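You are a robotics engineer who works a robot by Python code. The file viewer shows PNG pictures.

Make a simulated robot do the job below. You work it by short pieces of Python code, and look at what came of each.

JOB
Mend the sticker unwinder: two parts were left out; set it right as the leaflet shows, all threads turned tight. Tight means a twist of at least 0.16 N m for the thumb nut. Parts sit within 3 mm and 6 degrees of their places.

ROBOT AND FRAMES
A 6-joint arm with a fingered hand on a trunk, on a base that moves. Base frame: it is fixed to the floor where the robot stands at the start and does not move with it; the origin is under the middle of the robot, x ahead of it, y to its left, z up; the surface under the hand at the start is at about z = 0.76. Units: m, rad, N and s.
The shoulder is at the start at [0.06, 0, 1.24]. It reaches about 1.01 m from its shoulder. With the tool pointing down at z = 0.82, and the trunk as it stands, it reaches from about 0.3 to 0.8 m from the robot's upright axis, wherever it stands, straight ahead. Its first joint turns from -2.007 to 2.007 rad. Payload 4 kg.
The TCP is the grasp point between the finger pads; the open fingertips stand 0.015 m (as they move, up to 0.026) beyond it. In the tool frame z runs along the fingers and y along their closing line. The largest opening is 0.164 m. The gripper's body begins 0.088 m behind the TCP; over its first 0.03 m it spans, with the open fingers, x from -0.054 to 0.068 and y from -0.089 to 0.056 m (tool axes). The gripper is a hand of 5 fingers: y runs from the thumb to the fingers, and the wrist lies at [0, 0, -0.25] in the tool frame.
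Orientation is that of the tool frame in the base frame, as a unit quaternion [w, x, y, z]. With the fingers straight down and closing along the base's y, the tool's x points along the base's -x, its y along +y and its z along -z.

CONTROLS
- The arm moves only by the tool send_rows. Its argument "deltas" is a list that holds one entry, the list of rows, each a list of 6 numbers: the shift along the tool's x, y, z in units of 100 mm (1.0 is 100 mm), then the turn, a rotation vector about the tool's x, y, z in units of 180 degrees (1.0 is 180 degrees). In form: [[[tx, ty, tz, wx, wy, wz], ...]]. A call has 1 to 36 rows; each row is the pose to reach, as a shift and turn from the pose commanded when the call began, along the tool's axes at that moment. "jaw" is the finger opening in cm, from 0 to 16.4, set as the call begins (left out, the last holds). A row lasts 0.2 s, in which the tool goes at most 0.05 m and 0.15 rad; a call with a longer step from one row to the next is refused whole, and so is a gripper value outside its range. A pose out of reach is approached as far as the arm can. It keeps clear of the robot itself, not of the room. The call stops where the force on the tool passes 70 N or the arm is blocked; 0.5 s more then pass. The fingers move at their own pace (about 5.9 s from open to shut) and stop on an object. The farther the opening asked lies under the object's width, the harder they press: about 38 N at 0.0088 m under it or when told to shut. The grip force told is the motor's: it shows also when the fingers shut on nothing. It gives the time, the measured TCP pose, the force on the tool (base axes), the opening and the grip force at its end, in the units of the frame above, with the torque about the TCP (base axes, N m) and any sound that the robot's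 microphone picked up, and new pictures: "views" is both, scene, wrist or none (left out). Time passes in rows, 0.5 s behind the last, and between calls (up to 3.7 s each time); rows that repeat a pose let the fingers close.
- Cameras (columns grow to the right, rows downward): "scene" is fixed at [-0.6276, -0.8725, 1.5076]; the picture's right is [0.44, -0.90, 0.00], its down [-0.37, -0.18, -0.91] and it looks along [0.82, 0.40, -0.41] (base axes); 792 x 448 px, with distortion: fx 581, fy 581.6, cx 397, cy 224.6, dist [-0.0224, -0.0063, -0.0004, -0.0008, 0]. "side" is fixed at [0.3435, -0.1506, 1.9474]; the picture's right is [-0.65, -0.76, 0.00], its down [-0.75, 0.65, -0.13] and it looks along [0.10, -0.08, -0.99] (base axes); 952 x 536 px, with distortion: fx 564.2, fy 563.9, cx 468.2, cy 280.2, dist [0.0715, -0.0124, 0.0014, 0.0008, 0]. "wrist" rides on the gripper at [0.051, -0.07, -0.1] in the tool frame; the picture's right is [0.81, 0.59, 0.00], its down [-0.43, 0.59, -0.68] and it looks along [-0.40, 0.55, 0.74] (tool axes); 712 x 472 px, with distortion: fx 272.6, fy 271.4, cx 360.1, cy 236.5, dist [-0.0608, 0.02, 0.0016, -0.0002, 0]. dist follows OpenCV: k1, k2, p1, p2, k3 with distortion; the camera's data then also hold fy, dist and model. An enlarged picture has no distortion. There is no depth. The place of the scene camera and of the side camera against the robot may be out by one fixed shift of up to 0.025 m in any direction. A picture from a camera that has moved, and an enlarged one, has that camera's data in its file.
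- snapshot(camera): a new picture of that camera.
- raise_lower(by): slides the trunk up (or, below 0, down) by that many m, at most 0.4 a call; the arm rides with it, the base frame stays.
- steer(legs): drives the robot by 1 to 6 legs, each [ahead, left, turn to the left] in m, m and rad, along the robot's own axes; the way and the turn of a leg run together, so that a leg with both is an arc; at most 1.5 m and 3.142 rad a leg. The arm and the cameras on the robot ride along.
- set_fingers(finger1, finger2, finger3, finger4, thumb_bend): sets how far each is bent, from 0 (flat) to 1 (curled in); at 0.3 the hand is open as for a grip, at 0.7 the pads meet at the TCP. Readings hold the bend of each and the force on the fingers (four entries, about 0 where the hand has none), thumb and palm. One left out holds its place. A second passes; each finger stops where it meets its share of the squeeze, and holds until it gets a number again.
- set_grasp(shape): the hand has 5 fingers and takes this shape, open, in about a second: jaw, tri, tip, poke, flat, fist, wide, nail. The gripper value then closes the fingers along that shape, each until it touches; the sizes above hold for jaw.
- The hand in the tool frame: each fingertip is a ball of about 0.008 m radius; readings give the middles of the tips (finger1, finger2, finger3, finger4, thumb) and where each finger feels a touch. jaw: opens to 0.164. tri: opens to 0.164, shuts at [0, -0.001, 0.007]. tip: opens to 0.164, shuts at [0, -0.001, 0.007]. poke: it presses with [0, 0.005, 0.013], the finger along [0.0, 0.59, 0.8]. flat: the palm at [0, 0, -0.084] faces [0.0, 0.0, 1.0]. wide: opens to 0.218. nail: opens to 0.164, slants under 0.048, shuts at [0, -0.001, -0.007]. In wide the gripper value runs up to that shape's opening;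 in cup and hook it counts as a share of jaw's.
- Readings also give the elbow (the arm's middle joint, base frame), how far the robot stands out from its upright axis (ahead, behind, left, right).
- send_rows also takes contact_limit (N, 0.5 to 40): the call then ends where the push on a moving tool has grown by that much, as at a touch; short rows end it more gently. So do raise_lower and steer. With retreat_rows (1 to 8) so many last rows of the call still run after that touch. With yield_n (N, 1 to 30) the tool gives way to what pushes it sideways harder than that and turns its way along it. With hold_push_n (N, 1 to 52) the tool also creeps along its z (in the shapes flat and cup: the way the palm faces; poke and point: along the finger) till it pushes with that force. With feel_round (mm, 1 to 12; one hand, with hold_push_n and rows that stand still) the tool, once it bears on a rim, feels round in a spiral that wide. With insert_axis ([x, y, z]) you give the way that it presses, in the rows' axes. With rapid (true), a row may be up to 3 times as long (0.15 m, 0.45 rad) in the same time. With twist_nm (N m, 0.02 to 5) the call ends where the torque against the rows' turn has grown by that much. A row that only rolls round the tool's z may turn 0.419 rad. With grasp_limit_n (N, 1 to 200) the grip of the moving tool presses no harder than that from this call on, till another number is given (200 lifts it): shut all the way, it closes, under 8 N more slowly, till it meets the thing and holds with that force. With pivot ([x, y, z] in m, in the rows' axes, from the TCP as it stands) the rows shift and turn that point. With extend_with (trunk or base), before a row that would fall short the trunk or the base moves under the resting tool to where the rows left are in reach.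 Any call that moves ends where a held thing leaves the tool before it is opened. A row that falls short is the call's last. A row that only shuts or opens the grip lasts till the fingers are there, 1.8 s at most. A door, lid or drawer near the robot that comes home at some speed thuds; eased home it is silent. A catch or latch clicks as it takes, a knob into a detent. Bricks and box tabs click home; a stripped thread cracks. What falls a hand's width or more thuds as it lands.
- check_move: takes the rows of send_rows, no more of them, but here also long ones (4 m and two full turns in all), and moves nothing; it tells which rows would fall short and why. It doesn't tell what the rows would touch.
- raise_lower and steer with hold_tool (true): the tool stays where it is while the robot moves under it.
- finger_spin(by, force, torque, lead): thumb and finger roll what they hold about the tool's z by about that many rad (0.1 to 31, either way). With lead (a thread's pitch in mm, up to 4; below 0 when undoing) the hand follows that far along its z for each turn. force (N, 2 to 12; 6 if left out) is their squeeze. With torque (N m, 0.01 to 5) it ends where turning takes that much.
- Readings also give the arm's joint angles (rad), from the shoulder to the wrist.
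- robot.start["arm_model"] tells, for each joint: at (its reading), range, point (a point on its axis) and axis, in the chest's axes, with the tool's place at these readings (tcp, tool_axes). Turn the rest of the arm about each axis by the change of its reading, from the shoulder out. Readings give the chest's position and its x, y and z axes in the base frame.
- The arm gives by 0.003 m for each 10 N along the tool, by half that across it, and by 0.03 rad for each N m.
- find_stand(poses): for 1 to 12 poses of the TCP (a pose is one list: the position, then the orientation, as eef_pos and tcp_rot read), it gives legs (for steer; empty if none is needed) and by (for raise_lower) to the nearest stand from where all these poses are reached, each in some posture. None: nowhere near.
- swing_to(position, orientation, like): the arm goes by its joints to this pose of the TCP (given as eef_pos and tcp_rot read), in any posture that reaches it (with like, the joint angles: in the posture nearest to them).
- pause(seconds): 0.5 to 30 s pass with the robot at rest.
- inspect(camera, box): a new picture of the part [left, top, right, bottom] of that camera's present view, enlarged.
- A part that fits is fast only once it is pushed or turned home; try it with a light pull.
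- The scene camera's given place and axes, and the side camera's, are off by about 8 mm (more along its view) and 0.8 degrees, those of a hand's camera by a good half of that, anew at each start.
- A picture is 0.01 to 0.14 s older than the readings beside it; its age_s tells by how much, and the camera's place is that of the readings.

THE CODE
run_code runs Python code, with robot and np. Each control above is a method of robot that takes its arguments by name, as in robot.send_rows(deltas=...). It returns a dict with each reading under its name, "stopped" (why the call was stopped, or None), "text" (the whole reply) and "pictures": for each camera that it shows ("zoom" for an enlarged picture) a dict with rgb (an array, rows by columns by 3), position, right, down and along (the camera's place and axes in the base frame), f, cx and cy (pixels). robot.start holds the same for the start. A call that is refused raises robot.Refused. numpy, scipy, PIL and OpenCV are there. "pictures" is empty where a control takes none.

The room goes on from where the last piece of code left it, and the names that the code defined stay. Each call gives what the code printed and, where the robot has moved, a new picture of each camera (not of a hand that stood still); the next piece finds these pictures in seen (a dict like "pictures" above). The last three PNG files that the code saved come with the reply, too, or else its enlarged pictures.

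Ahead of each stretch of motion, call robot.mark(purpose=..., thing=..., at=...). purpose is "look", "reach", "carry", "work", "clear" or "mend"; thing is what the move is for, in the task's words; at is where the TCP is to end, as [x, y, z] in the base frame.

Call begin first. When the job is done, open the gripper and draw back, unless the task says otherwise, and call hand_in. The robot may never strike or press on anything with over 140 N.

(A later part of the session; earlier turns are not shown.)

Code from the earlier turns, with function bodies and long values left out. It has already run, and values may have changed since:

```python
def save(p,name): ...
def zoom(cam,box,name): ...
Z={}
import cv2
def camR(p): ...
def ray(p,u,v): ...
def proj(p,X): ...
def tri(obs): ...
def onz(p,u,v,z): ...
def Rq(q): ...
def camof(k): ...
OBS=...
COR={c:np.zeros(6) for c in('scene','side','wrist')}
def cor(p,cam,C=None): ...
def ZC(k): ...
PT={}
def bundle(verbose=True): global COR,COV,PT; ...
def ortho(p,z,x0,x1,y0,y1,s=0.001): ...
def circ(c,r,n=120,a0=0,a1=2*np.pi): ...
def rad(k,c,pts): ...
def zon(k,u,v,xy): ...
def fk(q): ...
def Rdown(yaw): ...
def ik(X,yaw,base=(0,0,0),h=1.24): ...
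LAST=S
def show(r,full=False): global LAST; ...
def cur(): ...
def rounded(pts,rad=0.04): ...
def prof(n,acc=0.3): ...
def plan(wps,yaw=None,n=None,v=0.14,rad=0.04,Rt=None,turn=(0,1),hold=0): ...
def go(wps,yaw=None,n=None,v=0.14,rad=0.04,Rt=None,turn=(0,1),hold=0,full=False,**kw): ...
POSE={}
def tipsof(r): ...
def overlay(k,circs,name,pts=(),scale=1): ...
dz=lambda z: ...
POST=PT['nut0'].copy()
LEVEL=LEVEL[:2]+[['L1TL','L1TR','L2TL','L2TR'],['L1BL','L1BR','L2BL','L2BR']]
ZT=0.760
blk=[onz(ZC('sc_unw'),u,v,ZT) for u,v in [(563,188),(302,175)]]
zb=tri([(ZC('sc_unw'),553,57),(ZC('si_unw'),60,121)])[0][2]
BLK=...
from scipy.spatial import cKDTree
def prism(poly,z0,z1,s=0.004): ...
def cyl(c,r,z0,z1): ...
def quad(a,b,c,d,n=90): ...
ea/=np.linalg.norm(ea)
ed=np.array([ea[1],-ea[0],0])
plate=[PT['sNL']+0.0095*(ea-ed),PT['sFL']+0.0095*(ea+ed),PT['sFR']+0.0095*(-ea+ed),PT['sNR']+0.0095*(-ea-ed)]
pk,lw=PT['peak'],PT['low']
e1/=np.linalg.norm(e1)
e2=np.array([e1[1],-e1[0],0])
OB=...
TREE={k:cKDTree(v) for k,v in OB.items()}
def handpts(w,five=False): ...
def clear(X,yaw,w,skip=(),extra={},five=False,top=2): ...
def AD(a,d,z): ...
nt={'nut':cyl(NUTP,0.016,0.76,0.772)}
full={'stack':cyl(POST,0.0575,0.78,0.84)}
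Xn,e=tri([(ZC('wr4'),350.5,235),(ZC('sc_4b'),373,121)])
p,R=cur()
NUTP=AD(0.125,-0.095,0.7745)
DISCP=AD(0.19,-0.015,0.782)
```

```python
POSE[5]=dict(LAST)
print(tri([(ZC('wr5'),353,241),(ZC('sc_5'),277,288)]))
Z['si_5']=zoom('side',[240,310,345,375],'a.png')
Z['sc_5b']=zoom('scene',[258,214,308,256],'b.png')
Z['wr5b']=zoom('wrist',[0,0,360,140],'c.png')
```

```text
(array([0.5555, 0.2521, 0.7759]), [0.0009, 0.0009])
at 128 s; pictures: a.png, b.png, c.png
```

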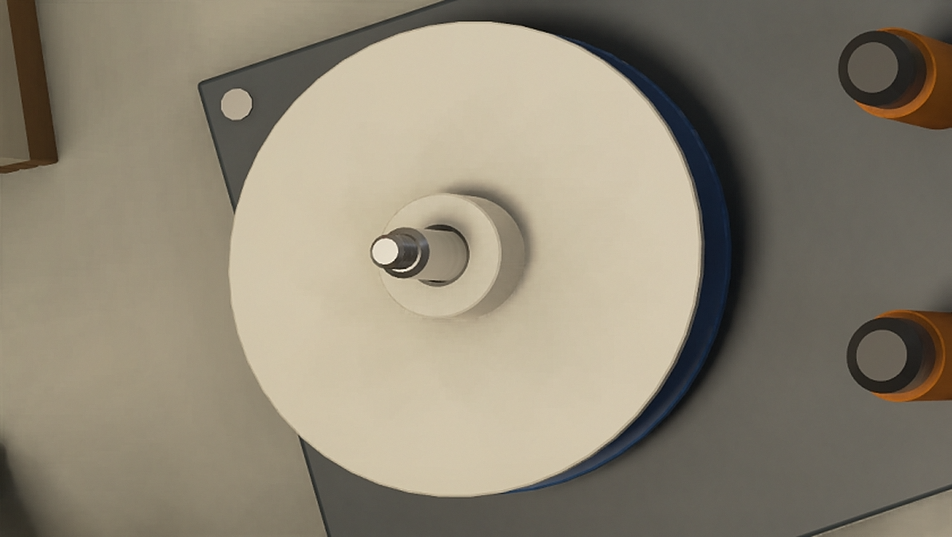

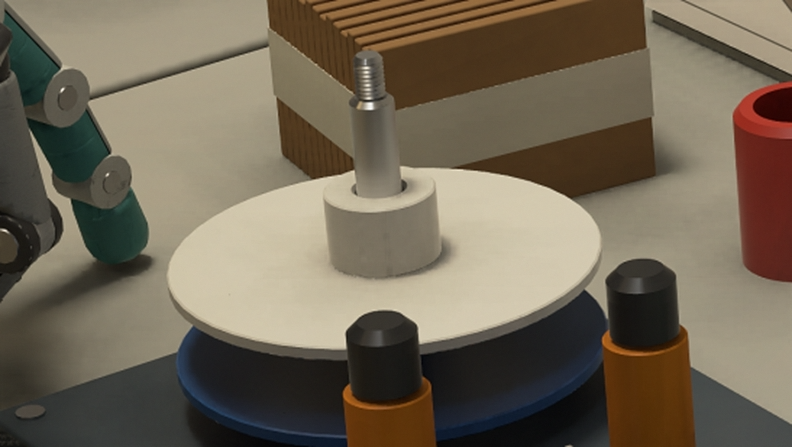

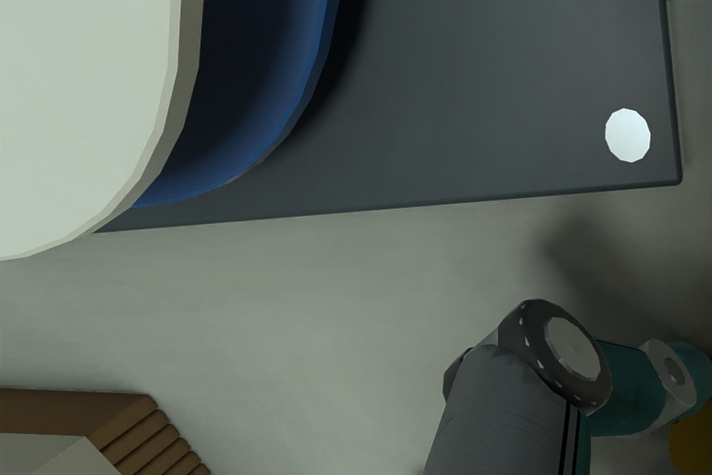

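```python
OBS['stud']=[('si_5',385.5,250.5),('sc_5b',367,55)]
OBS['hub0']=[('si_5',439,255.5),('sc_5b',379,187)]
OBS['sNL']+=[('wr5b',628,135)]
for k in ('L1BL','L1BR','L1TL'): KEEP=globals().setdefault('KEEP',{});KEEP[k]=PT[k];OBS.pop(k)
LEVEL=LEVEL[:2]+[['L1TR','L2TL','L2TR']]
bundle(False);print(PT['stud'],PT['hub0'],PT['nut0'],COR['wrist'])
print('bore',rad('si_5',PT['hub0'],[(469,255),(438,225),(438,286)]))
p,R=cur()
robot.mark(purpose='clear',thing='thumb nut',at=[p[0],p[1],0.90])
rows=[[0.0]*6]*2+plan([p+dz(0.07),p+[0.008,-0.02,0.125]],yaw=10,rad=0.05)
r=robot.send_rows(deltas=[rows],jaw=4.6,views='wrist');show(r)
Z['wr6']=zoom('wrist',[280,60,450,190],'c.png');POSE[6]=dict(LAST)
H=PT['stud'].copy();H[2]=0.8315
robot.mark(purpose='reach',thing='white disc',at=list(map(float,H)))
r=robot.set_grasp(shape='jaw');show(r)
p,R=cur()
r=go([(p+H)/2*[1,1,0]+dz(0.925),H*[1,1,0]+dz(0.92),H+dz(0.002)],yaw=10,n=19,rad=[0.05,0.035],jaw=4.2)
POSE[7]=dict(LAST);print(r['fingertips'])
Z['wr7']=zoom('wrist',[270,140,470,300],'a.png')
Z['sc_7']=zoom('scene',[255,210,310,255],'b.png')
```

```text
[0.5963 0.101  0.8719] [0.596  0.1007 0.8335] [0.596  0.1011 0.8761] [-0.0034  0.0033 -0.001   0.0026 -0.0013  0.0026]
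bore [0.0072, 0.0072, 0.0073]
t 131.2 stop: None pos [0.5619, 0.2321, 0.9007] yaw/tilt deg [ 9.87 -0.33  0.14] F [-0.1, -1.0, 0.1] T [-0.01, -0.01, 0.01] w 0.0453 gf 0.1 ff [0.0, 0.0, 0.0, 0.0, 0.1, 0.1]
    joints allow a turn about the tool's z of : [4.189, -1.571]
t 132.1 stop: None pos [0.5617, 0.2323, 0.9002] yaw/tilt deg [ 9.87 -0.34  0.03] F [-0.5, -0.1, 0.0] T [0.02, -0.02, -0.03] w 0.1585 gf 0.1 ff [0.0, 0.1, 0.1, 0.1, 0.0, 0.0]
t 136.3 stop: None pos [0.5973, 0.1001, 0.8326] yaw/tilt deg [10.1   0.01  0.11] F [0.4, 0.4, -0.1] T [-0.02, 0.01, 0.01] w 0.0411 gf 0.2 ff [0.0, 0.0, 0.1, 0.0, 0.1, 0.0]
    joints allow a turn about the tool's z of : [4.538, -1.396]
[[0.0267, -0.009, 0.0059], [0.0169, 0.0231, 0.007], [-0.0168, 0.0236, 0.0064], [-0.0277, -0.0089, 0.0075], [0.0003, -0.0285, 0.0071]]
at 136 s; pictures: scene, wrist, side, c.png, a.png, b.png
```

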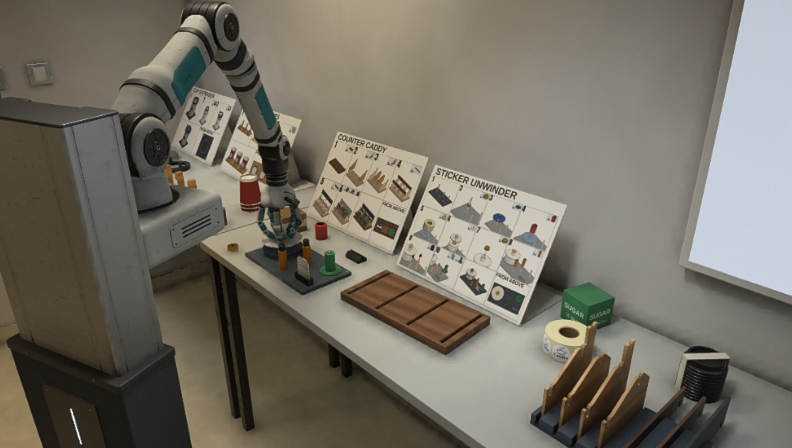

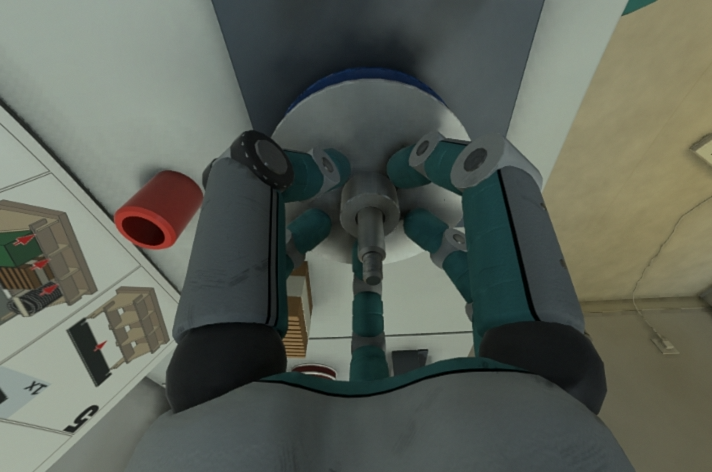

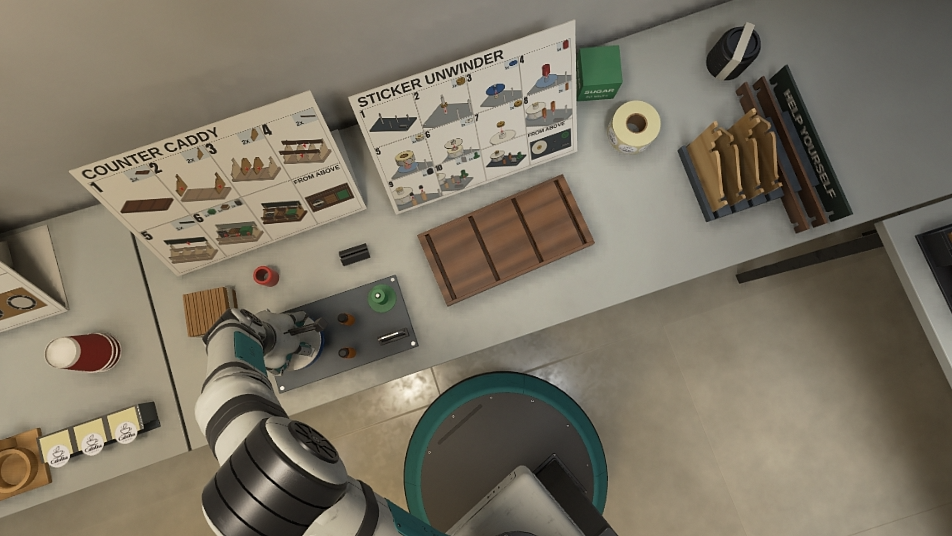

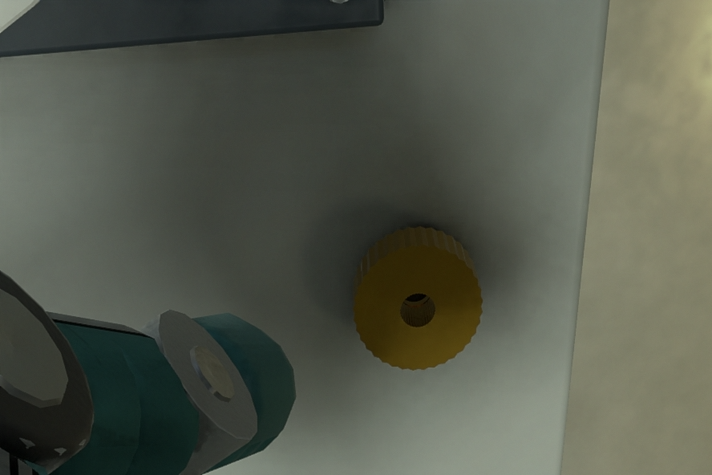

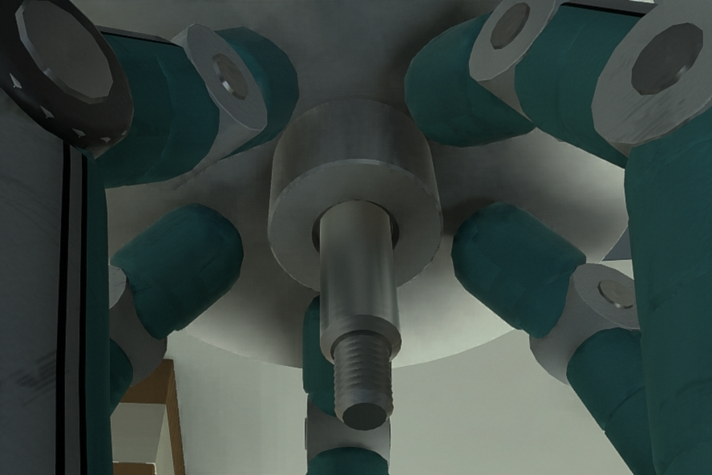

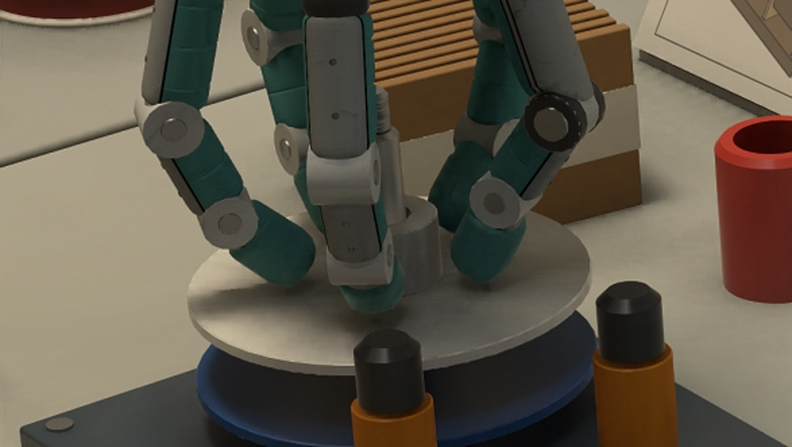

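```python
p,R=cur()
a=onz(ZC('wr7'),355,234,PT['hub0'][2]);b=onz(ZC('wr7'),364,417,PT['stud'][2]);print(a-p,b-p)
off=(a-p)*[1,1,0];off=np.clip(off,-0.002,0.002)
robot.mark(purpose='reach',thing='white disc',at=list(map(float,p+off)))
r=go([p+off],n=2,hold=3,jaw=0,grasp_limit_n=14)
POSE[8]=dict(LAST);print(r['fingertips'])
Z['wr8']=zoom('wrist',[270,140,470,300],'a.png')
Z['wr8b']=zoom('wrist',[100,50,520,300],'b.png')
```

```text
[-0.0018 -0.0008  0.0009] [-0.0021 -0.0014  0.0393]
t 137.8 stop: None pos [0.5958, 0.1001, 0.8338] yaw/tilt deg [10.1  0.  -0. ] F [0.5, -1.4, -0.7] T [-0.01, -0.07, -0.01] w 0.0218 gf 9.4 ff [8.2, 9.3, 10.4, 9.0, 11.9, 0.0]
    mean force : [0.49, -0.4, 0.06]
    touch : [[0.0131, -0.0043, 0.0059], [0.008, 0.0119, 0.0069], [-0.0085, 0.013, 0.0072], [-0.0137, -0.0043, 0.0079], [0.0005, -0.0141, 0.0072]]
    joints allow a turn about the tool's z of : [4.538, -1.396]
[[0.0177, -0.0065, 0.0065], [0.0117, 0.0153, 0.0071], [-0.0127, 0.0174, 0.007], [-0.0185, -0.0058, 0.006], [-0.0002, -0.0194, 0.0069]]
at 138 s; pictures: scene, wrist, side, a.png, b.png
```

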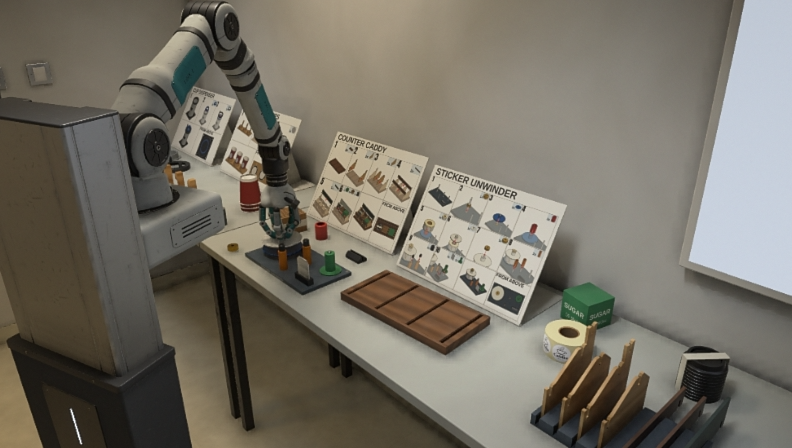

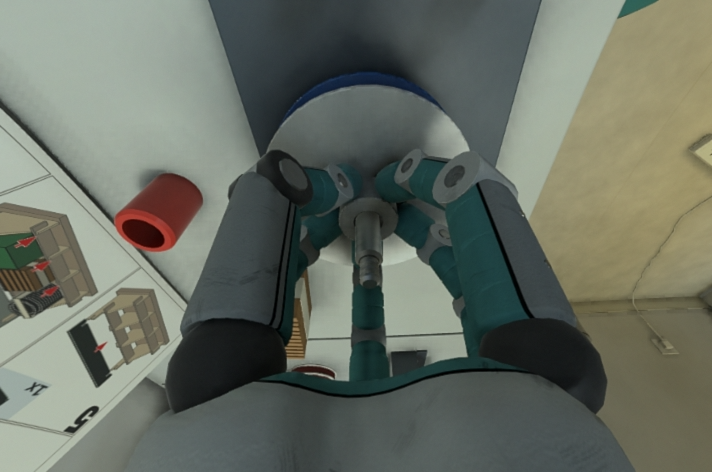

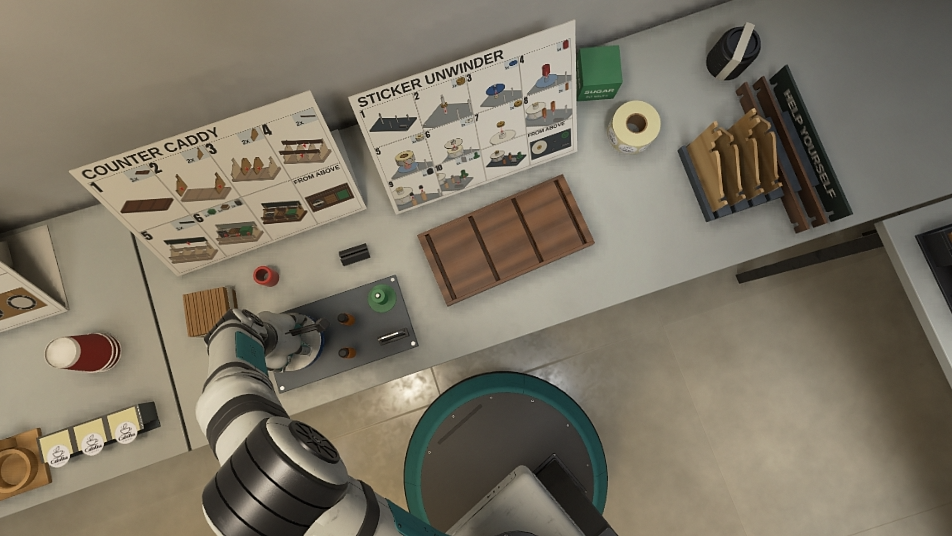

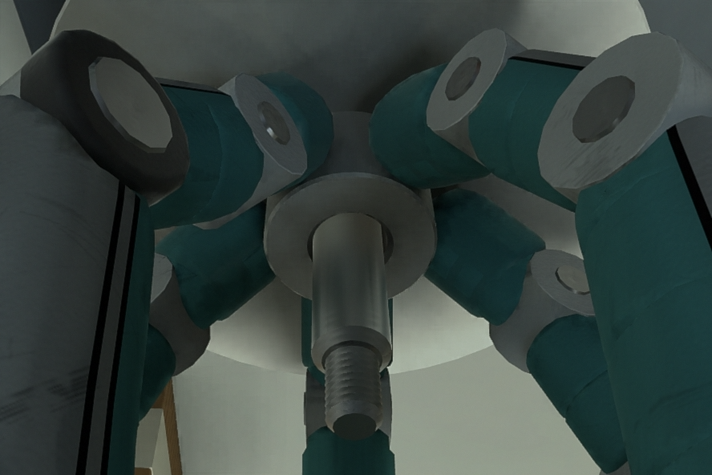

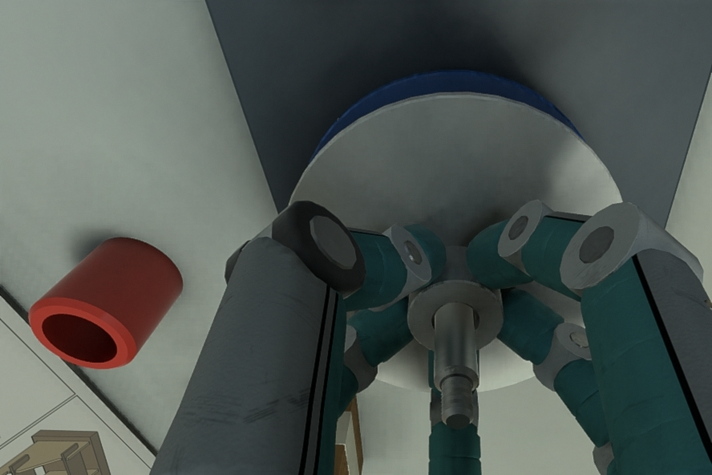

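```python
p,R=cur()
DISCP[2]=0.7845
robot.mark(purpose='carry',thing='white disc',at=list(map(float,DISCP)))
r=go([p+dz(0.08)],n=12,contact_limit=12)
POSE[9]=dict(LAST)
Z['sc_9']=zoom('scene',[245,185,325,262],'a.png')
Z['wr9']=zoom('wrist',[270,140,470,300],'b.png')
```

```text
t 141.5 stop: None pos [0.5978, 0.0997, 0.9131] yaw/tilt deg [10.1   0.01  0.11] F [-0.2, -0.3, -0.2] T [-0.01, 0.01, -0.01] w 0.0218 gf 14.1 ff [11.9, 12.8, 14.2, 12.8, 15.2, 0.0]
    touch : [[0.0137, -0.005, 0.0057], [0.0078, 0.0134, 0.0069], [-0.0089, 0.013, 0.0068], [-0.0141, -0.005, 0.0071], [-0.0003, -0.0136, 0.0071]]
    joints allow a turn about the tool's z of : [4.538, -1.396]
at 142 s; pictures: scene, wrist, side, a.png, b.png
```

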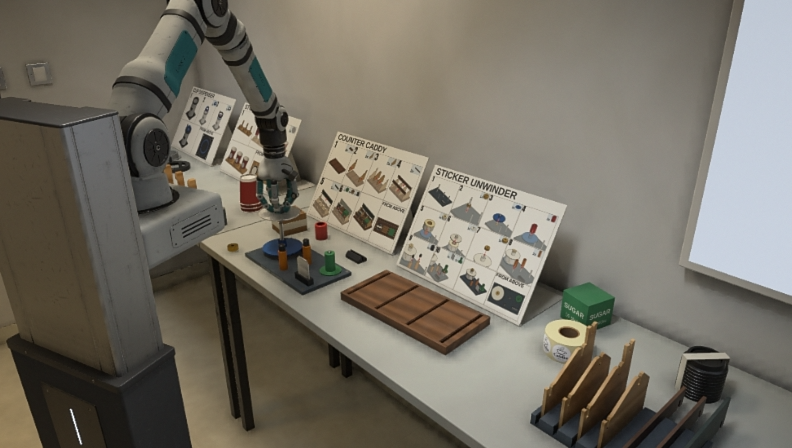

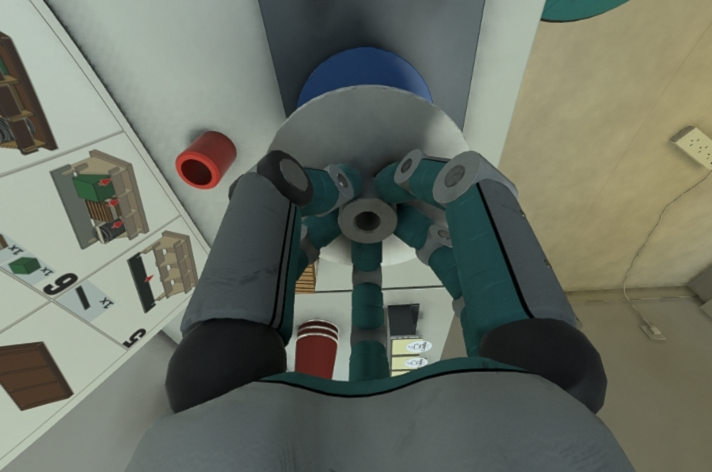

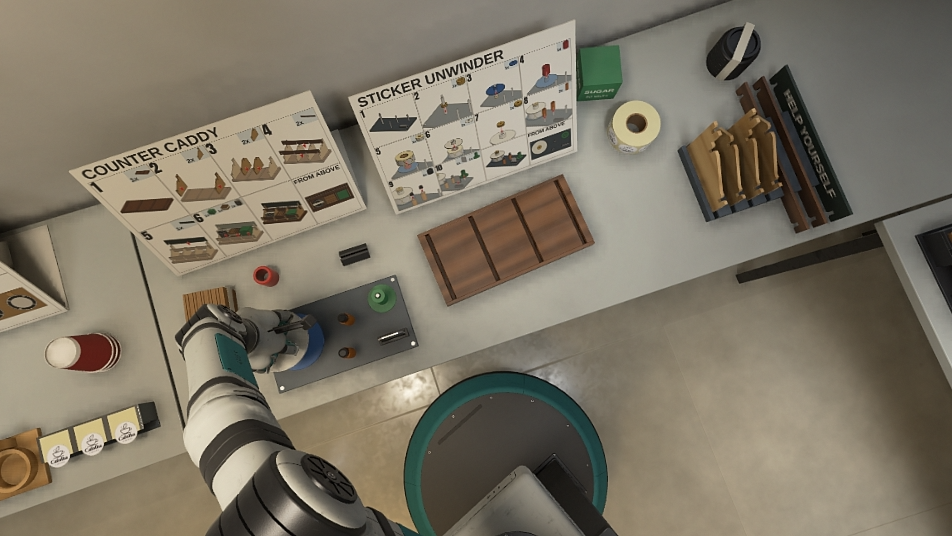

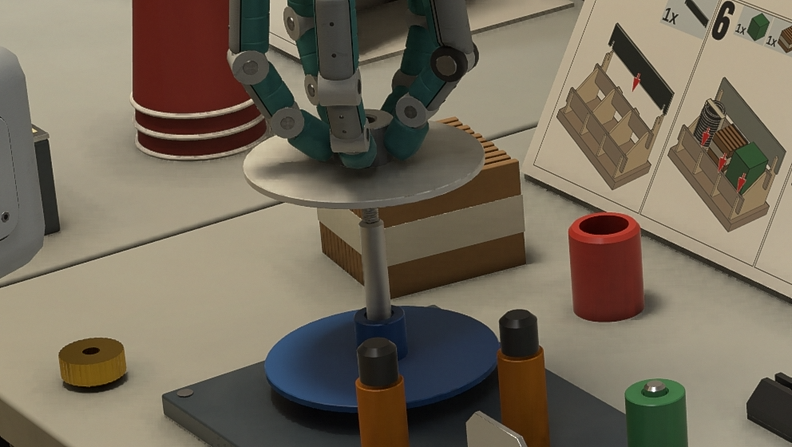

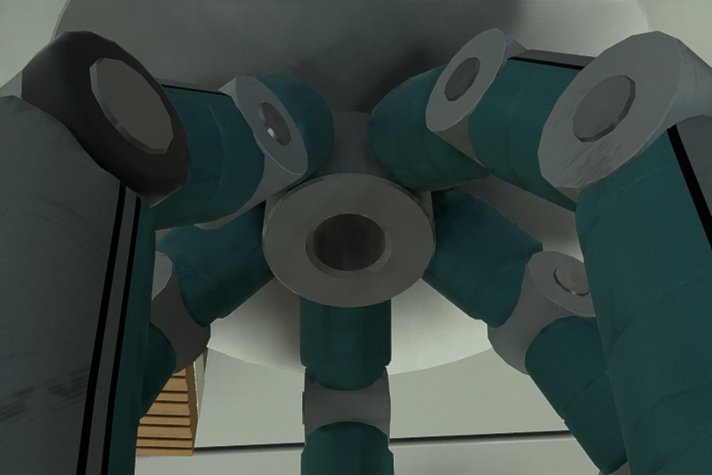

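```python
p,R=cur()
r=go([DISCP*[1,1,0]+dz(0.915),DISCP+dz(0.007)],yaw=10,rad=0.07)
r=go([DISCP+dz(-0.004)],n=6,contact_limit=2.0)
POSE[10]=dict(LAST)
Z['sc_10']=zoom('scene',[215,195,335,262],'a.png')
Z['si_10']=zoom('side',[235,255,360,375],'b.png')
Z['sc_10b']=zoom('scene',[258,214,335,262],'c.png')
```

```text
t 144.5 stop: None pos [0.6507, 0.2832, 0.7911] yaw/tilt deg [10.1   0.01  0.11] F [0.0, -0.5, -0.5] T [-0.03, 0.0, -0.03] w 0.0218 gf 13.9 ff [12.1, 13.5, 14.3, 14.0, 15.5, 0.1]
    touch : [[0.0119, -0.0057, 0.0064], [0.0078, 0.0124, 0.0067], [-0.0088, 0.0121, 0.0068], [-0.0141, -0.0053, 0.0065], [-0.0006, -0.014, 0.0069]]
    joints allow a turn about the tool's z of : [4.189, -1.571]
t 146.2 stop: stopped in row 6: the force on the tool changed by as much as was asked; the commanded pose now lies on the row's line, as far along as the tool got pos [0.6537, 0.2832, 0.7821] yaw/tilt deg [10.1   0.01  0.11] F [0.2, 0.8, -0.4] T [0.01, -0.06, 0.01] w 0.0224 gf 13.7 ff [12.2, 14.2, 14.7, 14.6, 16.2, 0.1]
    touch : [[0.0131, -0.0051, 0.0058], [0.0084, 0.0133, 0.0071], [-0.0096, 0.0123, 0.0067], [-0.0141, -0.0048, 0.0055], [-0.0001, -0.0142, 0.0069]]
    joints allow a turn about the tool's z of : [4.189, -1.571]
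    stopped in row 6 : the force on the tool changed by as much as was asked; the commanded pose now lies on the row's line, as far along as the tool got
at 146 s; pictures: scene, wrist, side, a.png, b.png, c.png
```

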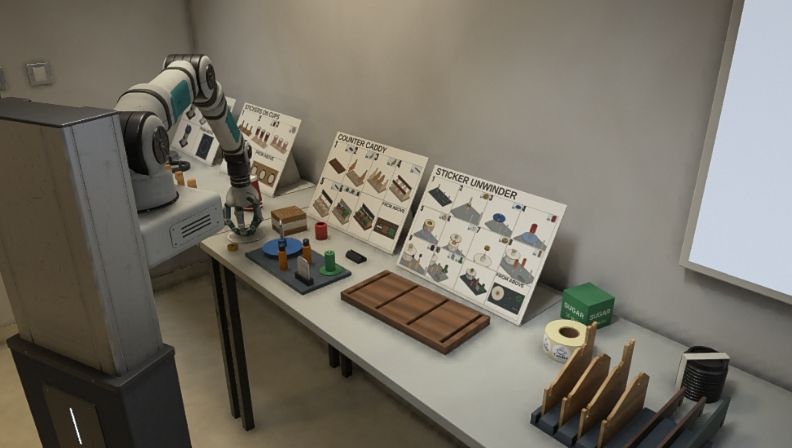

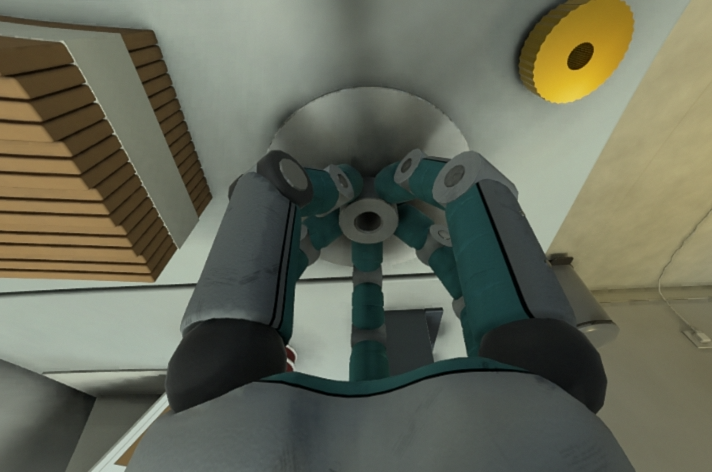

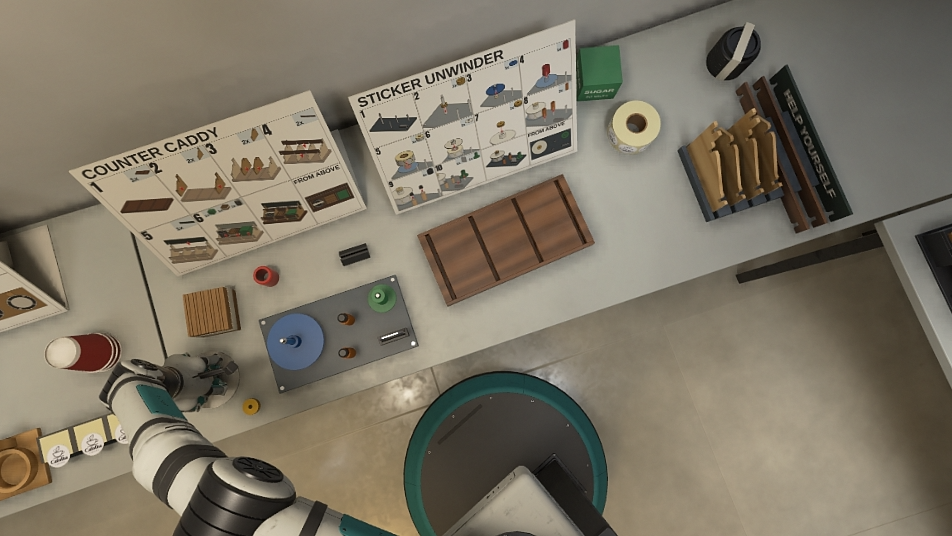

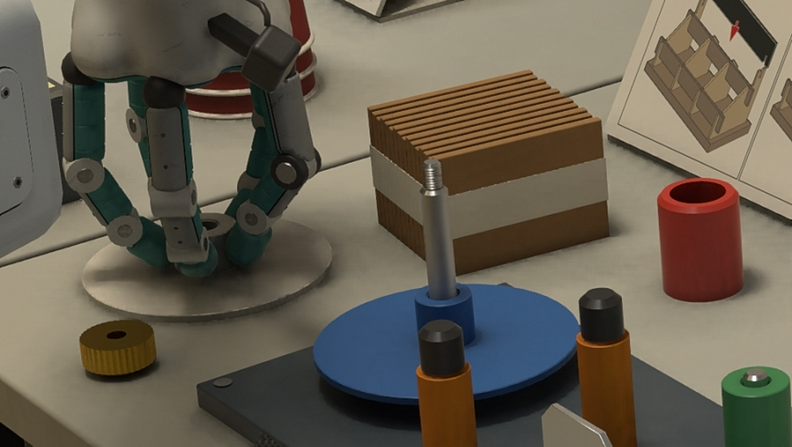

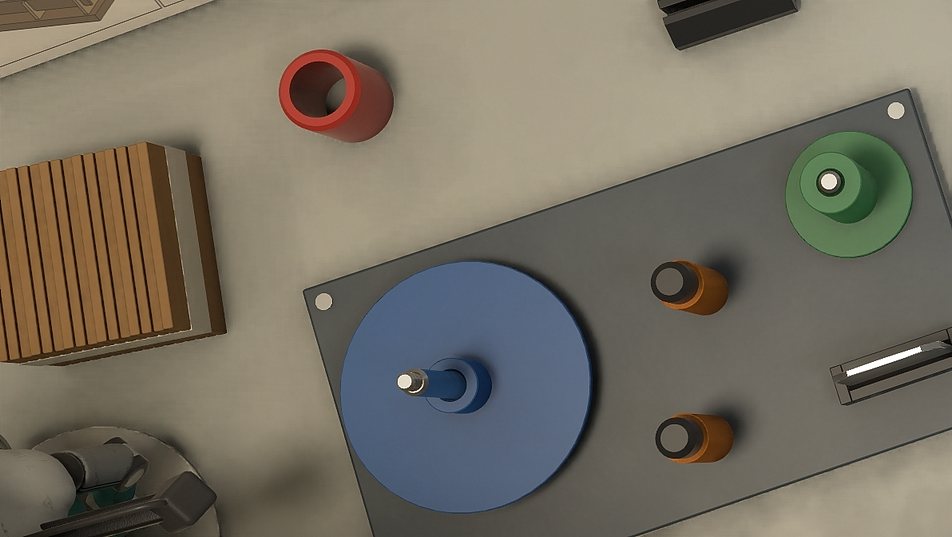

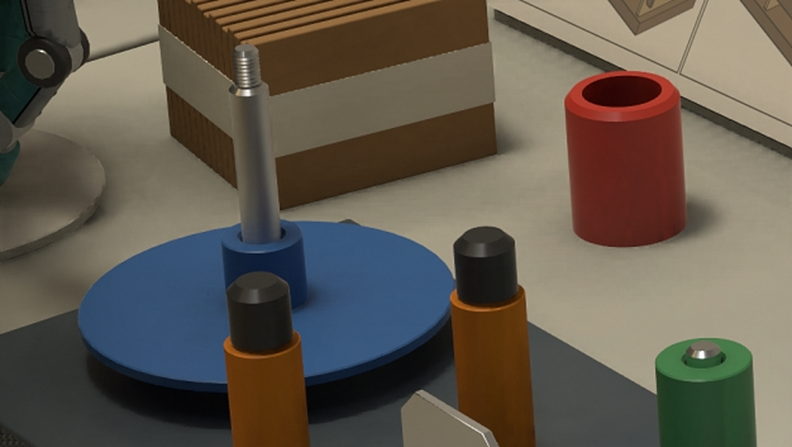

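```python
OBS['red0']+=[('si_10',317,89.5),('sc_10b',622,90.5),('wr8b',79,338)]
OBS['bhub']=[('si_10',451,385),('sc_10b',261,235)]
OBS['stud']+=[('wr7',364,417),('wr8',354,427)]
bundle(False);print({k:PT[k] for k in('red0','bhub','stud')})
print('blue hub r',zon('sc_10b',221,237,PT['bhub']),zon('sc_10b',303,233,PT['bhub']),'red',zon('sc_10b',565,110,PT['red0']),zon('sc_10b',681,105,PT['red0']),rad('si_10',PT['red0'],[(288,89),(346,89),(317,60),(317,118)]))
G=PT['red0'].copy();G[2]=0.804
print(clear(G,10,0.052,('red',),five=True))
p,R=cur()
robot.mark(purpose='clear',thing='white disc',at=list(map(float,p)))
r=robot.send_rows(deltas=[[[0.0]*6]],jaw=4.0);show(r)
Z['wr11']=zoom('wrist',[270,140,470,300],'c.png');POSE[11]=dict(LAST)
robot.mark(purpose='reach',thing='red core',at=list(map(float,G)))
p,R=cur()
r=go([p*[1,1,0]+dz(0.88),G*[1,1,0]+dz(0.88),G],yaw=10,rad=[0.06,0.045],jaw=5.2)
POSE[12]=dict(LAST)
Z['wr12']=zoom('wrist',[270,140,470,300],'a.png')
overlay('wr12',[(PT['red0'],0.013),(PT['red0']+dz(-0.0475),0.0187)],'a.png',tipsof(LAST))
Z['sc_12']=zoom('scene',[290,200,355,250],'b.png')
```

```text
{'red0': array([0.7422, 0.0628, 0.8067]), 'bhub': array([0.596 , 0.1004, 0.8086]), 'stud': array([0.5967, 0.1006, 0.8707])}
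blue hub r (np.float64(0.8093), 0.0122) (np.float64(0.8081), 0.0127) red (np.float64(0.8011), 0.0186) (np.float64(0.8005), 0.0194) [0.0135, 0.013, 0.0133, 0.0136]
[(10, 'block'), (35, 'L1')]
t 147.6 stop: None pos [0.654, 0.2819, 0.7819] yaw/tilt deg [10.1   0.12  0.1 ] F [-0.5, -0.7, 0.0] T [0.0, 0.0, 0.0] w 0.0408 gf 0.0 ff [0.0, 0.0, 0.0, 0.0, 0.0, 0.1]
    mean force : [-0.03, 0.02, 0.41]
    joints allow a turn about the tool's z of : [4.189, -1.571]
t 151.2 stop: None pos [0.7398, 0.0615, 0.8054] yaw/tilt deg [10.1   0.01  0.11] F [0.7, 0.1, 0.2] T [0.01, -0.02, 0.03] w 0.0519 gf 0.1 ff [0.1, 0.1, 0.1, 0.0, 0.0, 0.0]
    joints allow a turn about the tool's z of : [4.538, -1.222]
at 151 s; pictures: scene, wrist, side, c.png, a.png, b.png
```

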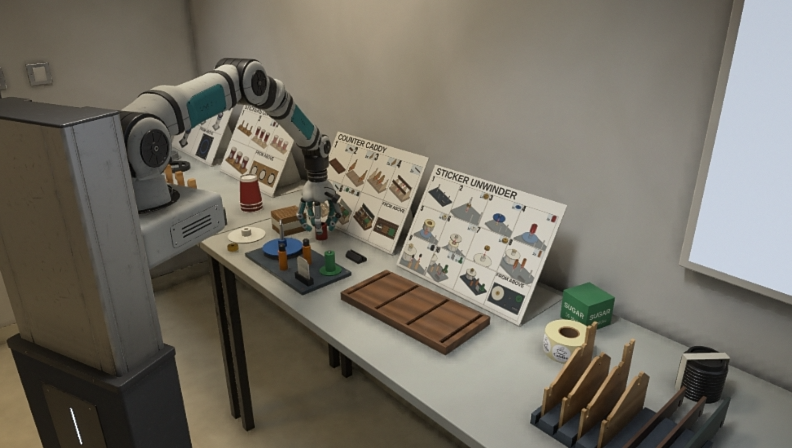

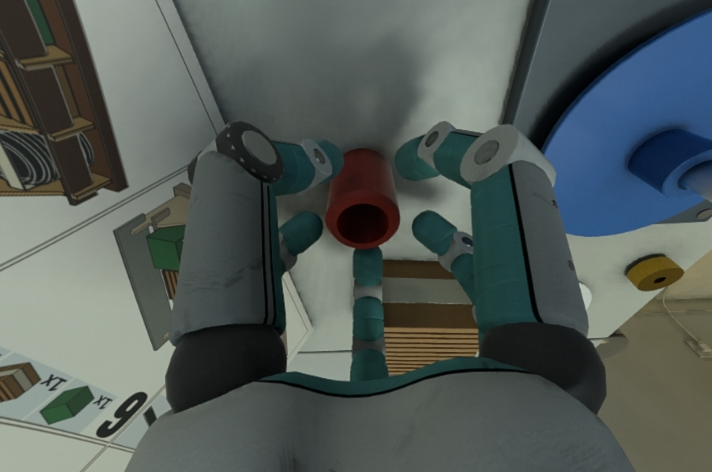

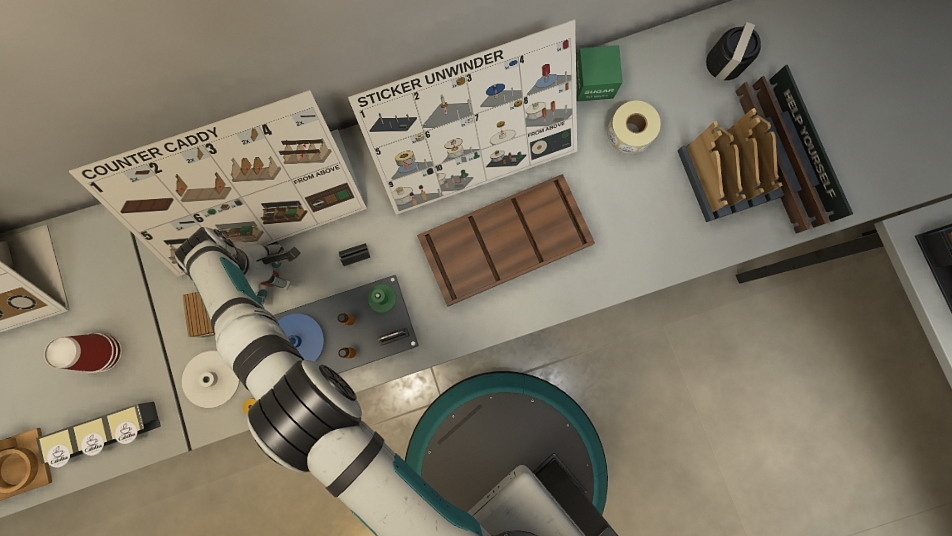

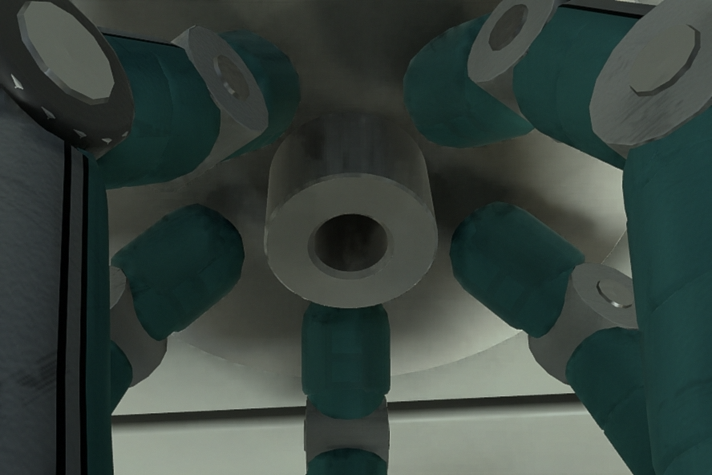

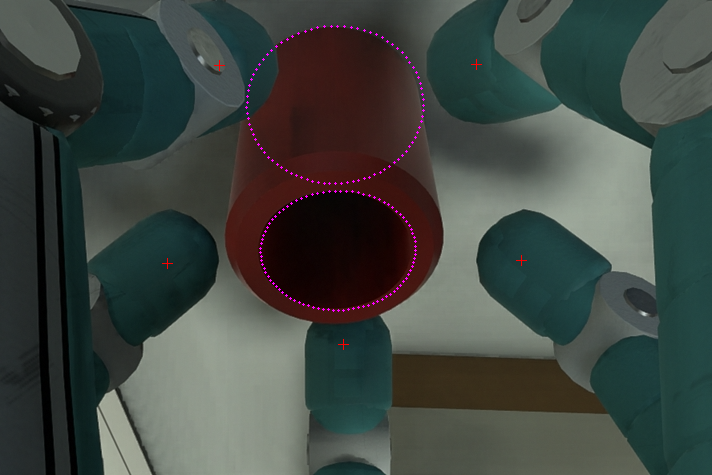

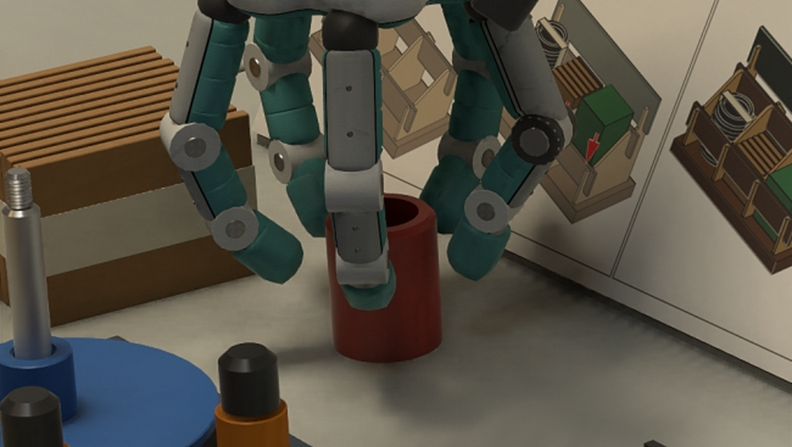

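```python
p,R=cur()
a=onz(ZC('wr12'),335,252,0.8075);print(a-p)
off=np.clip((a-p)*[1,1,0],-0.004,0.004)+dz(-0.001)
r=go([p+off],n=2,hold=3,jaw=0,grasp_limit_n=14)
POSE[13]=dict(LAST);print(r['fingertips'])
Z['wr13']=zoom('wrist',[270,140,470,300],'a.png')
Z['sc_13']=zoom('scene',[290,200,355,250],'b.png')
Z['si_13']=zoom('side',[165,345,285,420],'c.png')
```

```text
[0.0023 0.0001 0.0021]
t 152.7 stop: None pos [0.7424, 0.063, 0.8035] yaw/tilt deg [10.1   0.12  0.1 ] F [0.8, 0.4, 0.0] T [0.01, -0.02, 0.04] w 0.0321 gf 13.9 ff [11.9, 12.4, 12.7, 11.6, 13.2, 0.1]
    mean force : [0.16, -0.22, 0.53]
    touch : [[0.0173, -0.0043, 0.005], [0.011, 0.015, 0.0054], [-0.0113, 0.0151, 0.0071], [-0.0179, -0.0055, 0.0061], [0.0, -0.0172, 0.0062]]
    joints allow a turn about the tool's z of : [4.538, -1.222]
[[0.0219, -0.0086, 0.0062], [0.0147, 0.0194, 0.0059], [-0.0143, 0.0196, 0.0069], [-0.023, -0.0072, 0.0063], [-0.0002, -0.0235, 0.0072]]
at 153 s; pictures: scene, wrist, side, a.png, b.png, c.png
```

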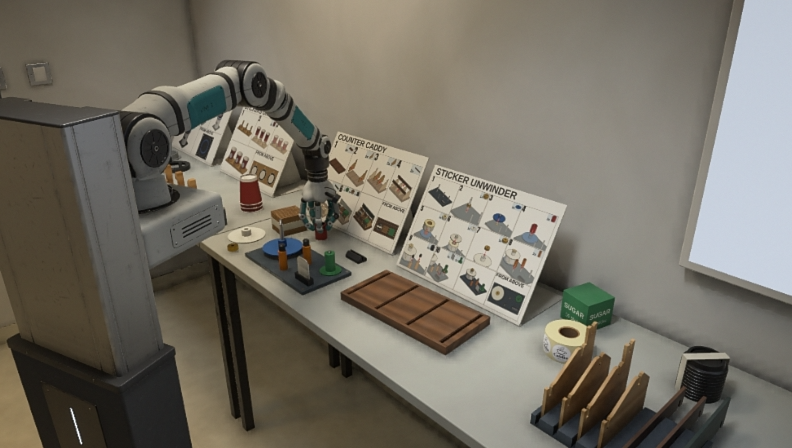

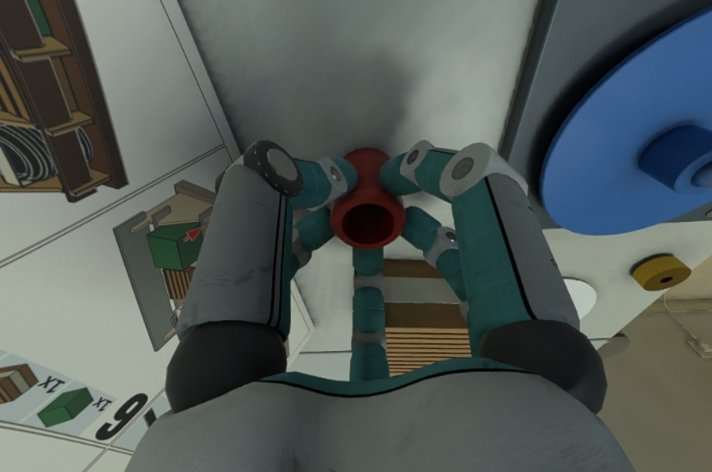

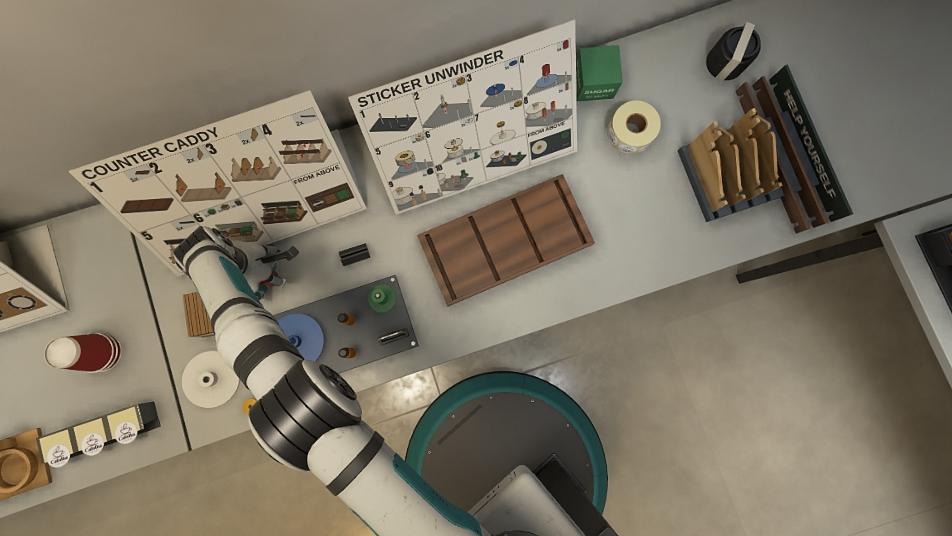

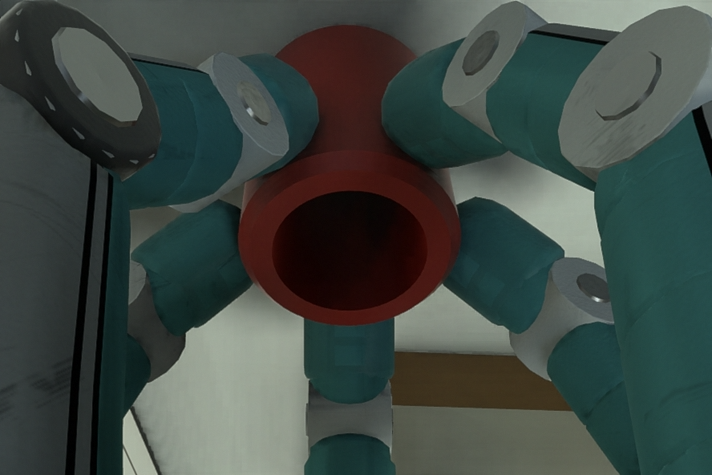

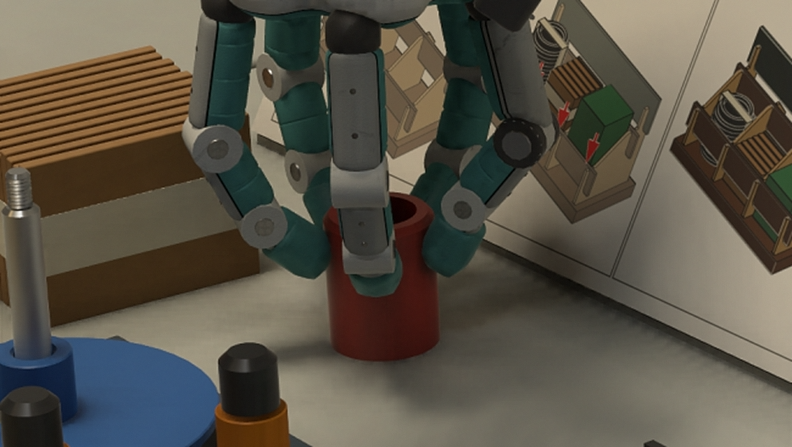

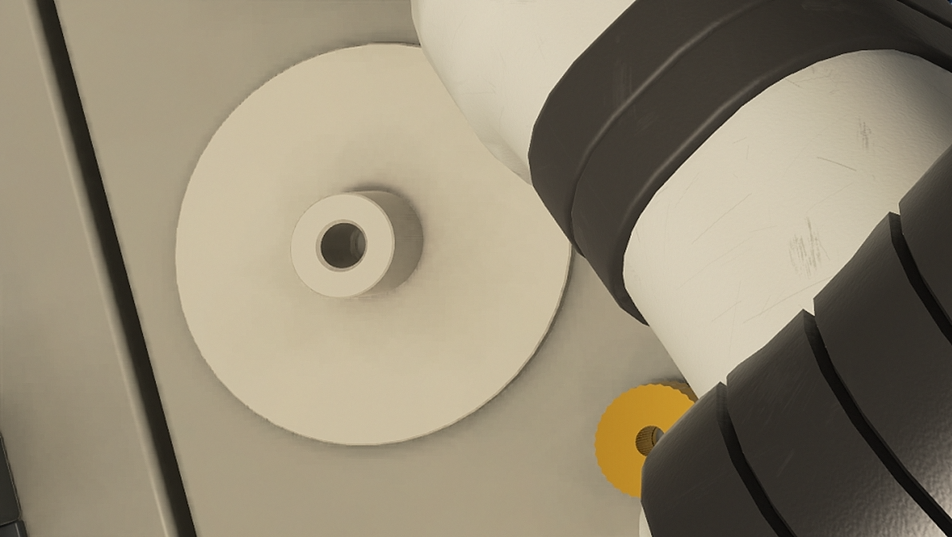

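```python
p,R=cur()
A=PT['bhub'].copy()
robot.mark(purpose='carry',thing='red core',at=[A[0],A[1],0.829])
r=go([p*[1,1,0]+[-0.01,-0.003,0.95],A*[1,1,0]+dz(0.95),A*[1,1,0]+dz(0.923)],yaw=-70,rad=[0.07,0.027],turn=(0.2,1))
POSE[14]=dict(LAST)
Z['wr14']=zoom('wrist',[250,30,490,260],'a.png')
Z['sc_14']=zoom('scene',[250,190,315,250],'b.png')
```

```text
t 156.8 stop: None pos [0.5985, 0.1022, 0.9238] yaw/tilt deg [-69.89   0.01  -0.41] F [0.6, -0.2, 0.0] T [0.0, 0.05, -0.02] w 0.0321 gf 14.0 ff [12.6, 12.7, 13.4, 11.5, 13.7, 0.0]
    touch : [[0.0175, -0.0045, 0.0058], [0.0126, 0.0151, 0.006], [-0.0105, 0.0153, 0.0071], [-0.0181, -0.0061, 0.0055], [0.0003, -0.018, 0.0062]]
    joints allow a turn about the tool's z of : [3.142, -2.793]
at 157 s; pictures: scene, wrist, side, a.png, b.png
```

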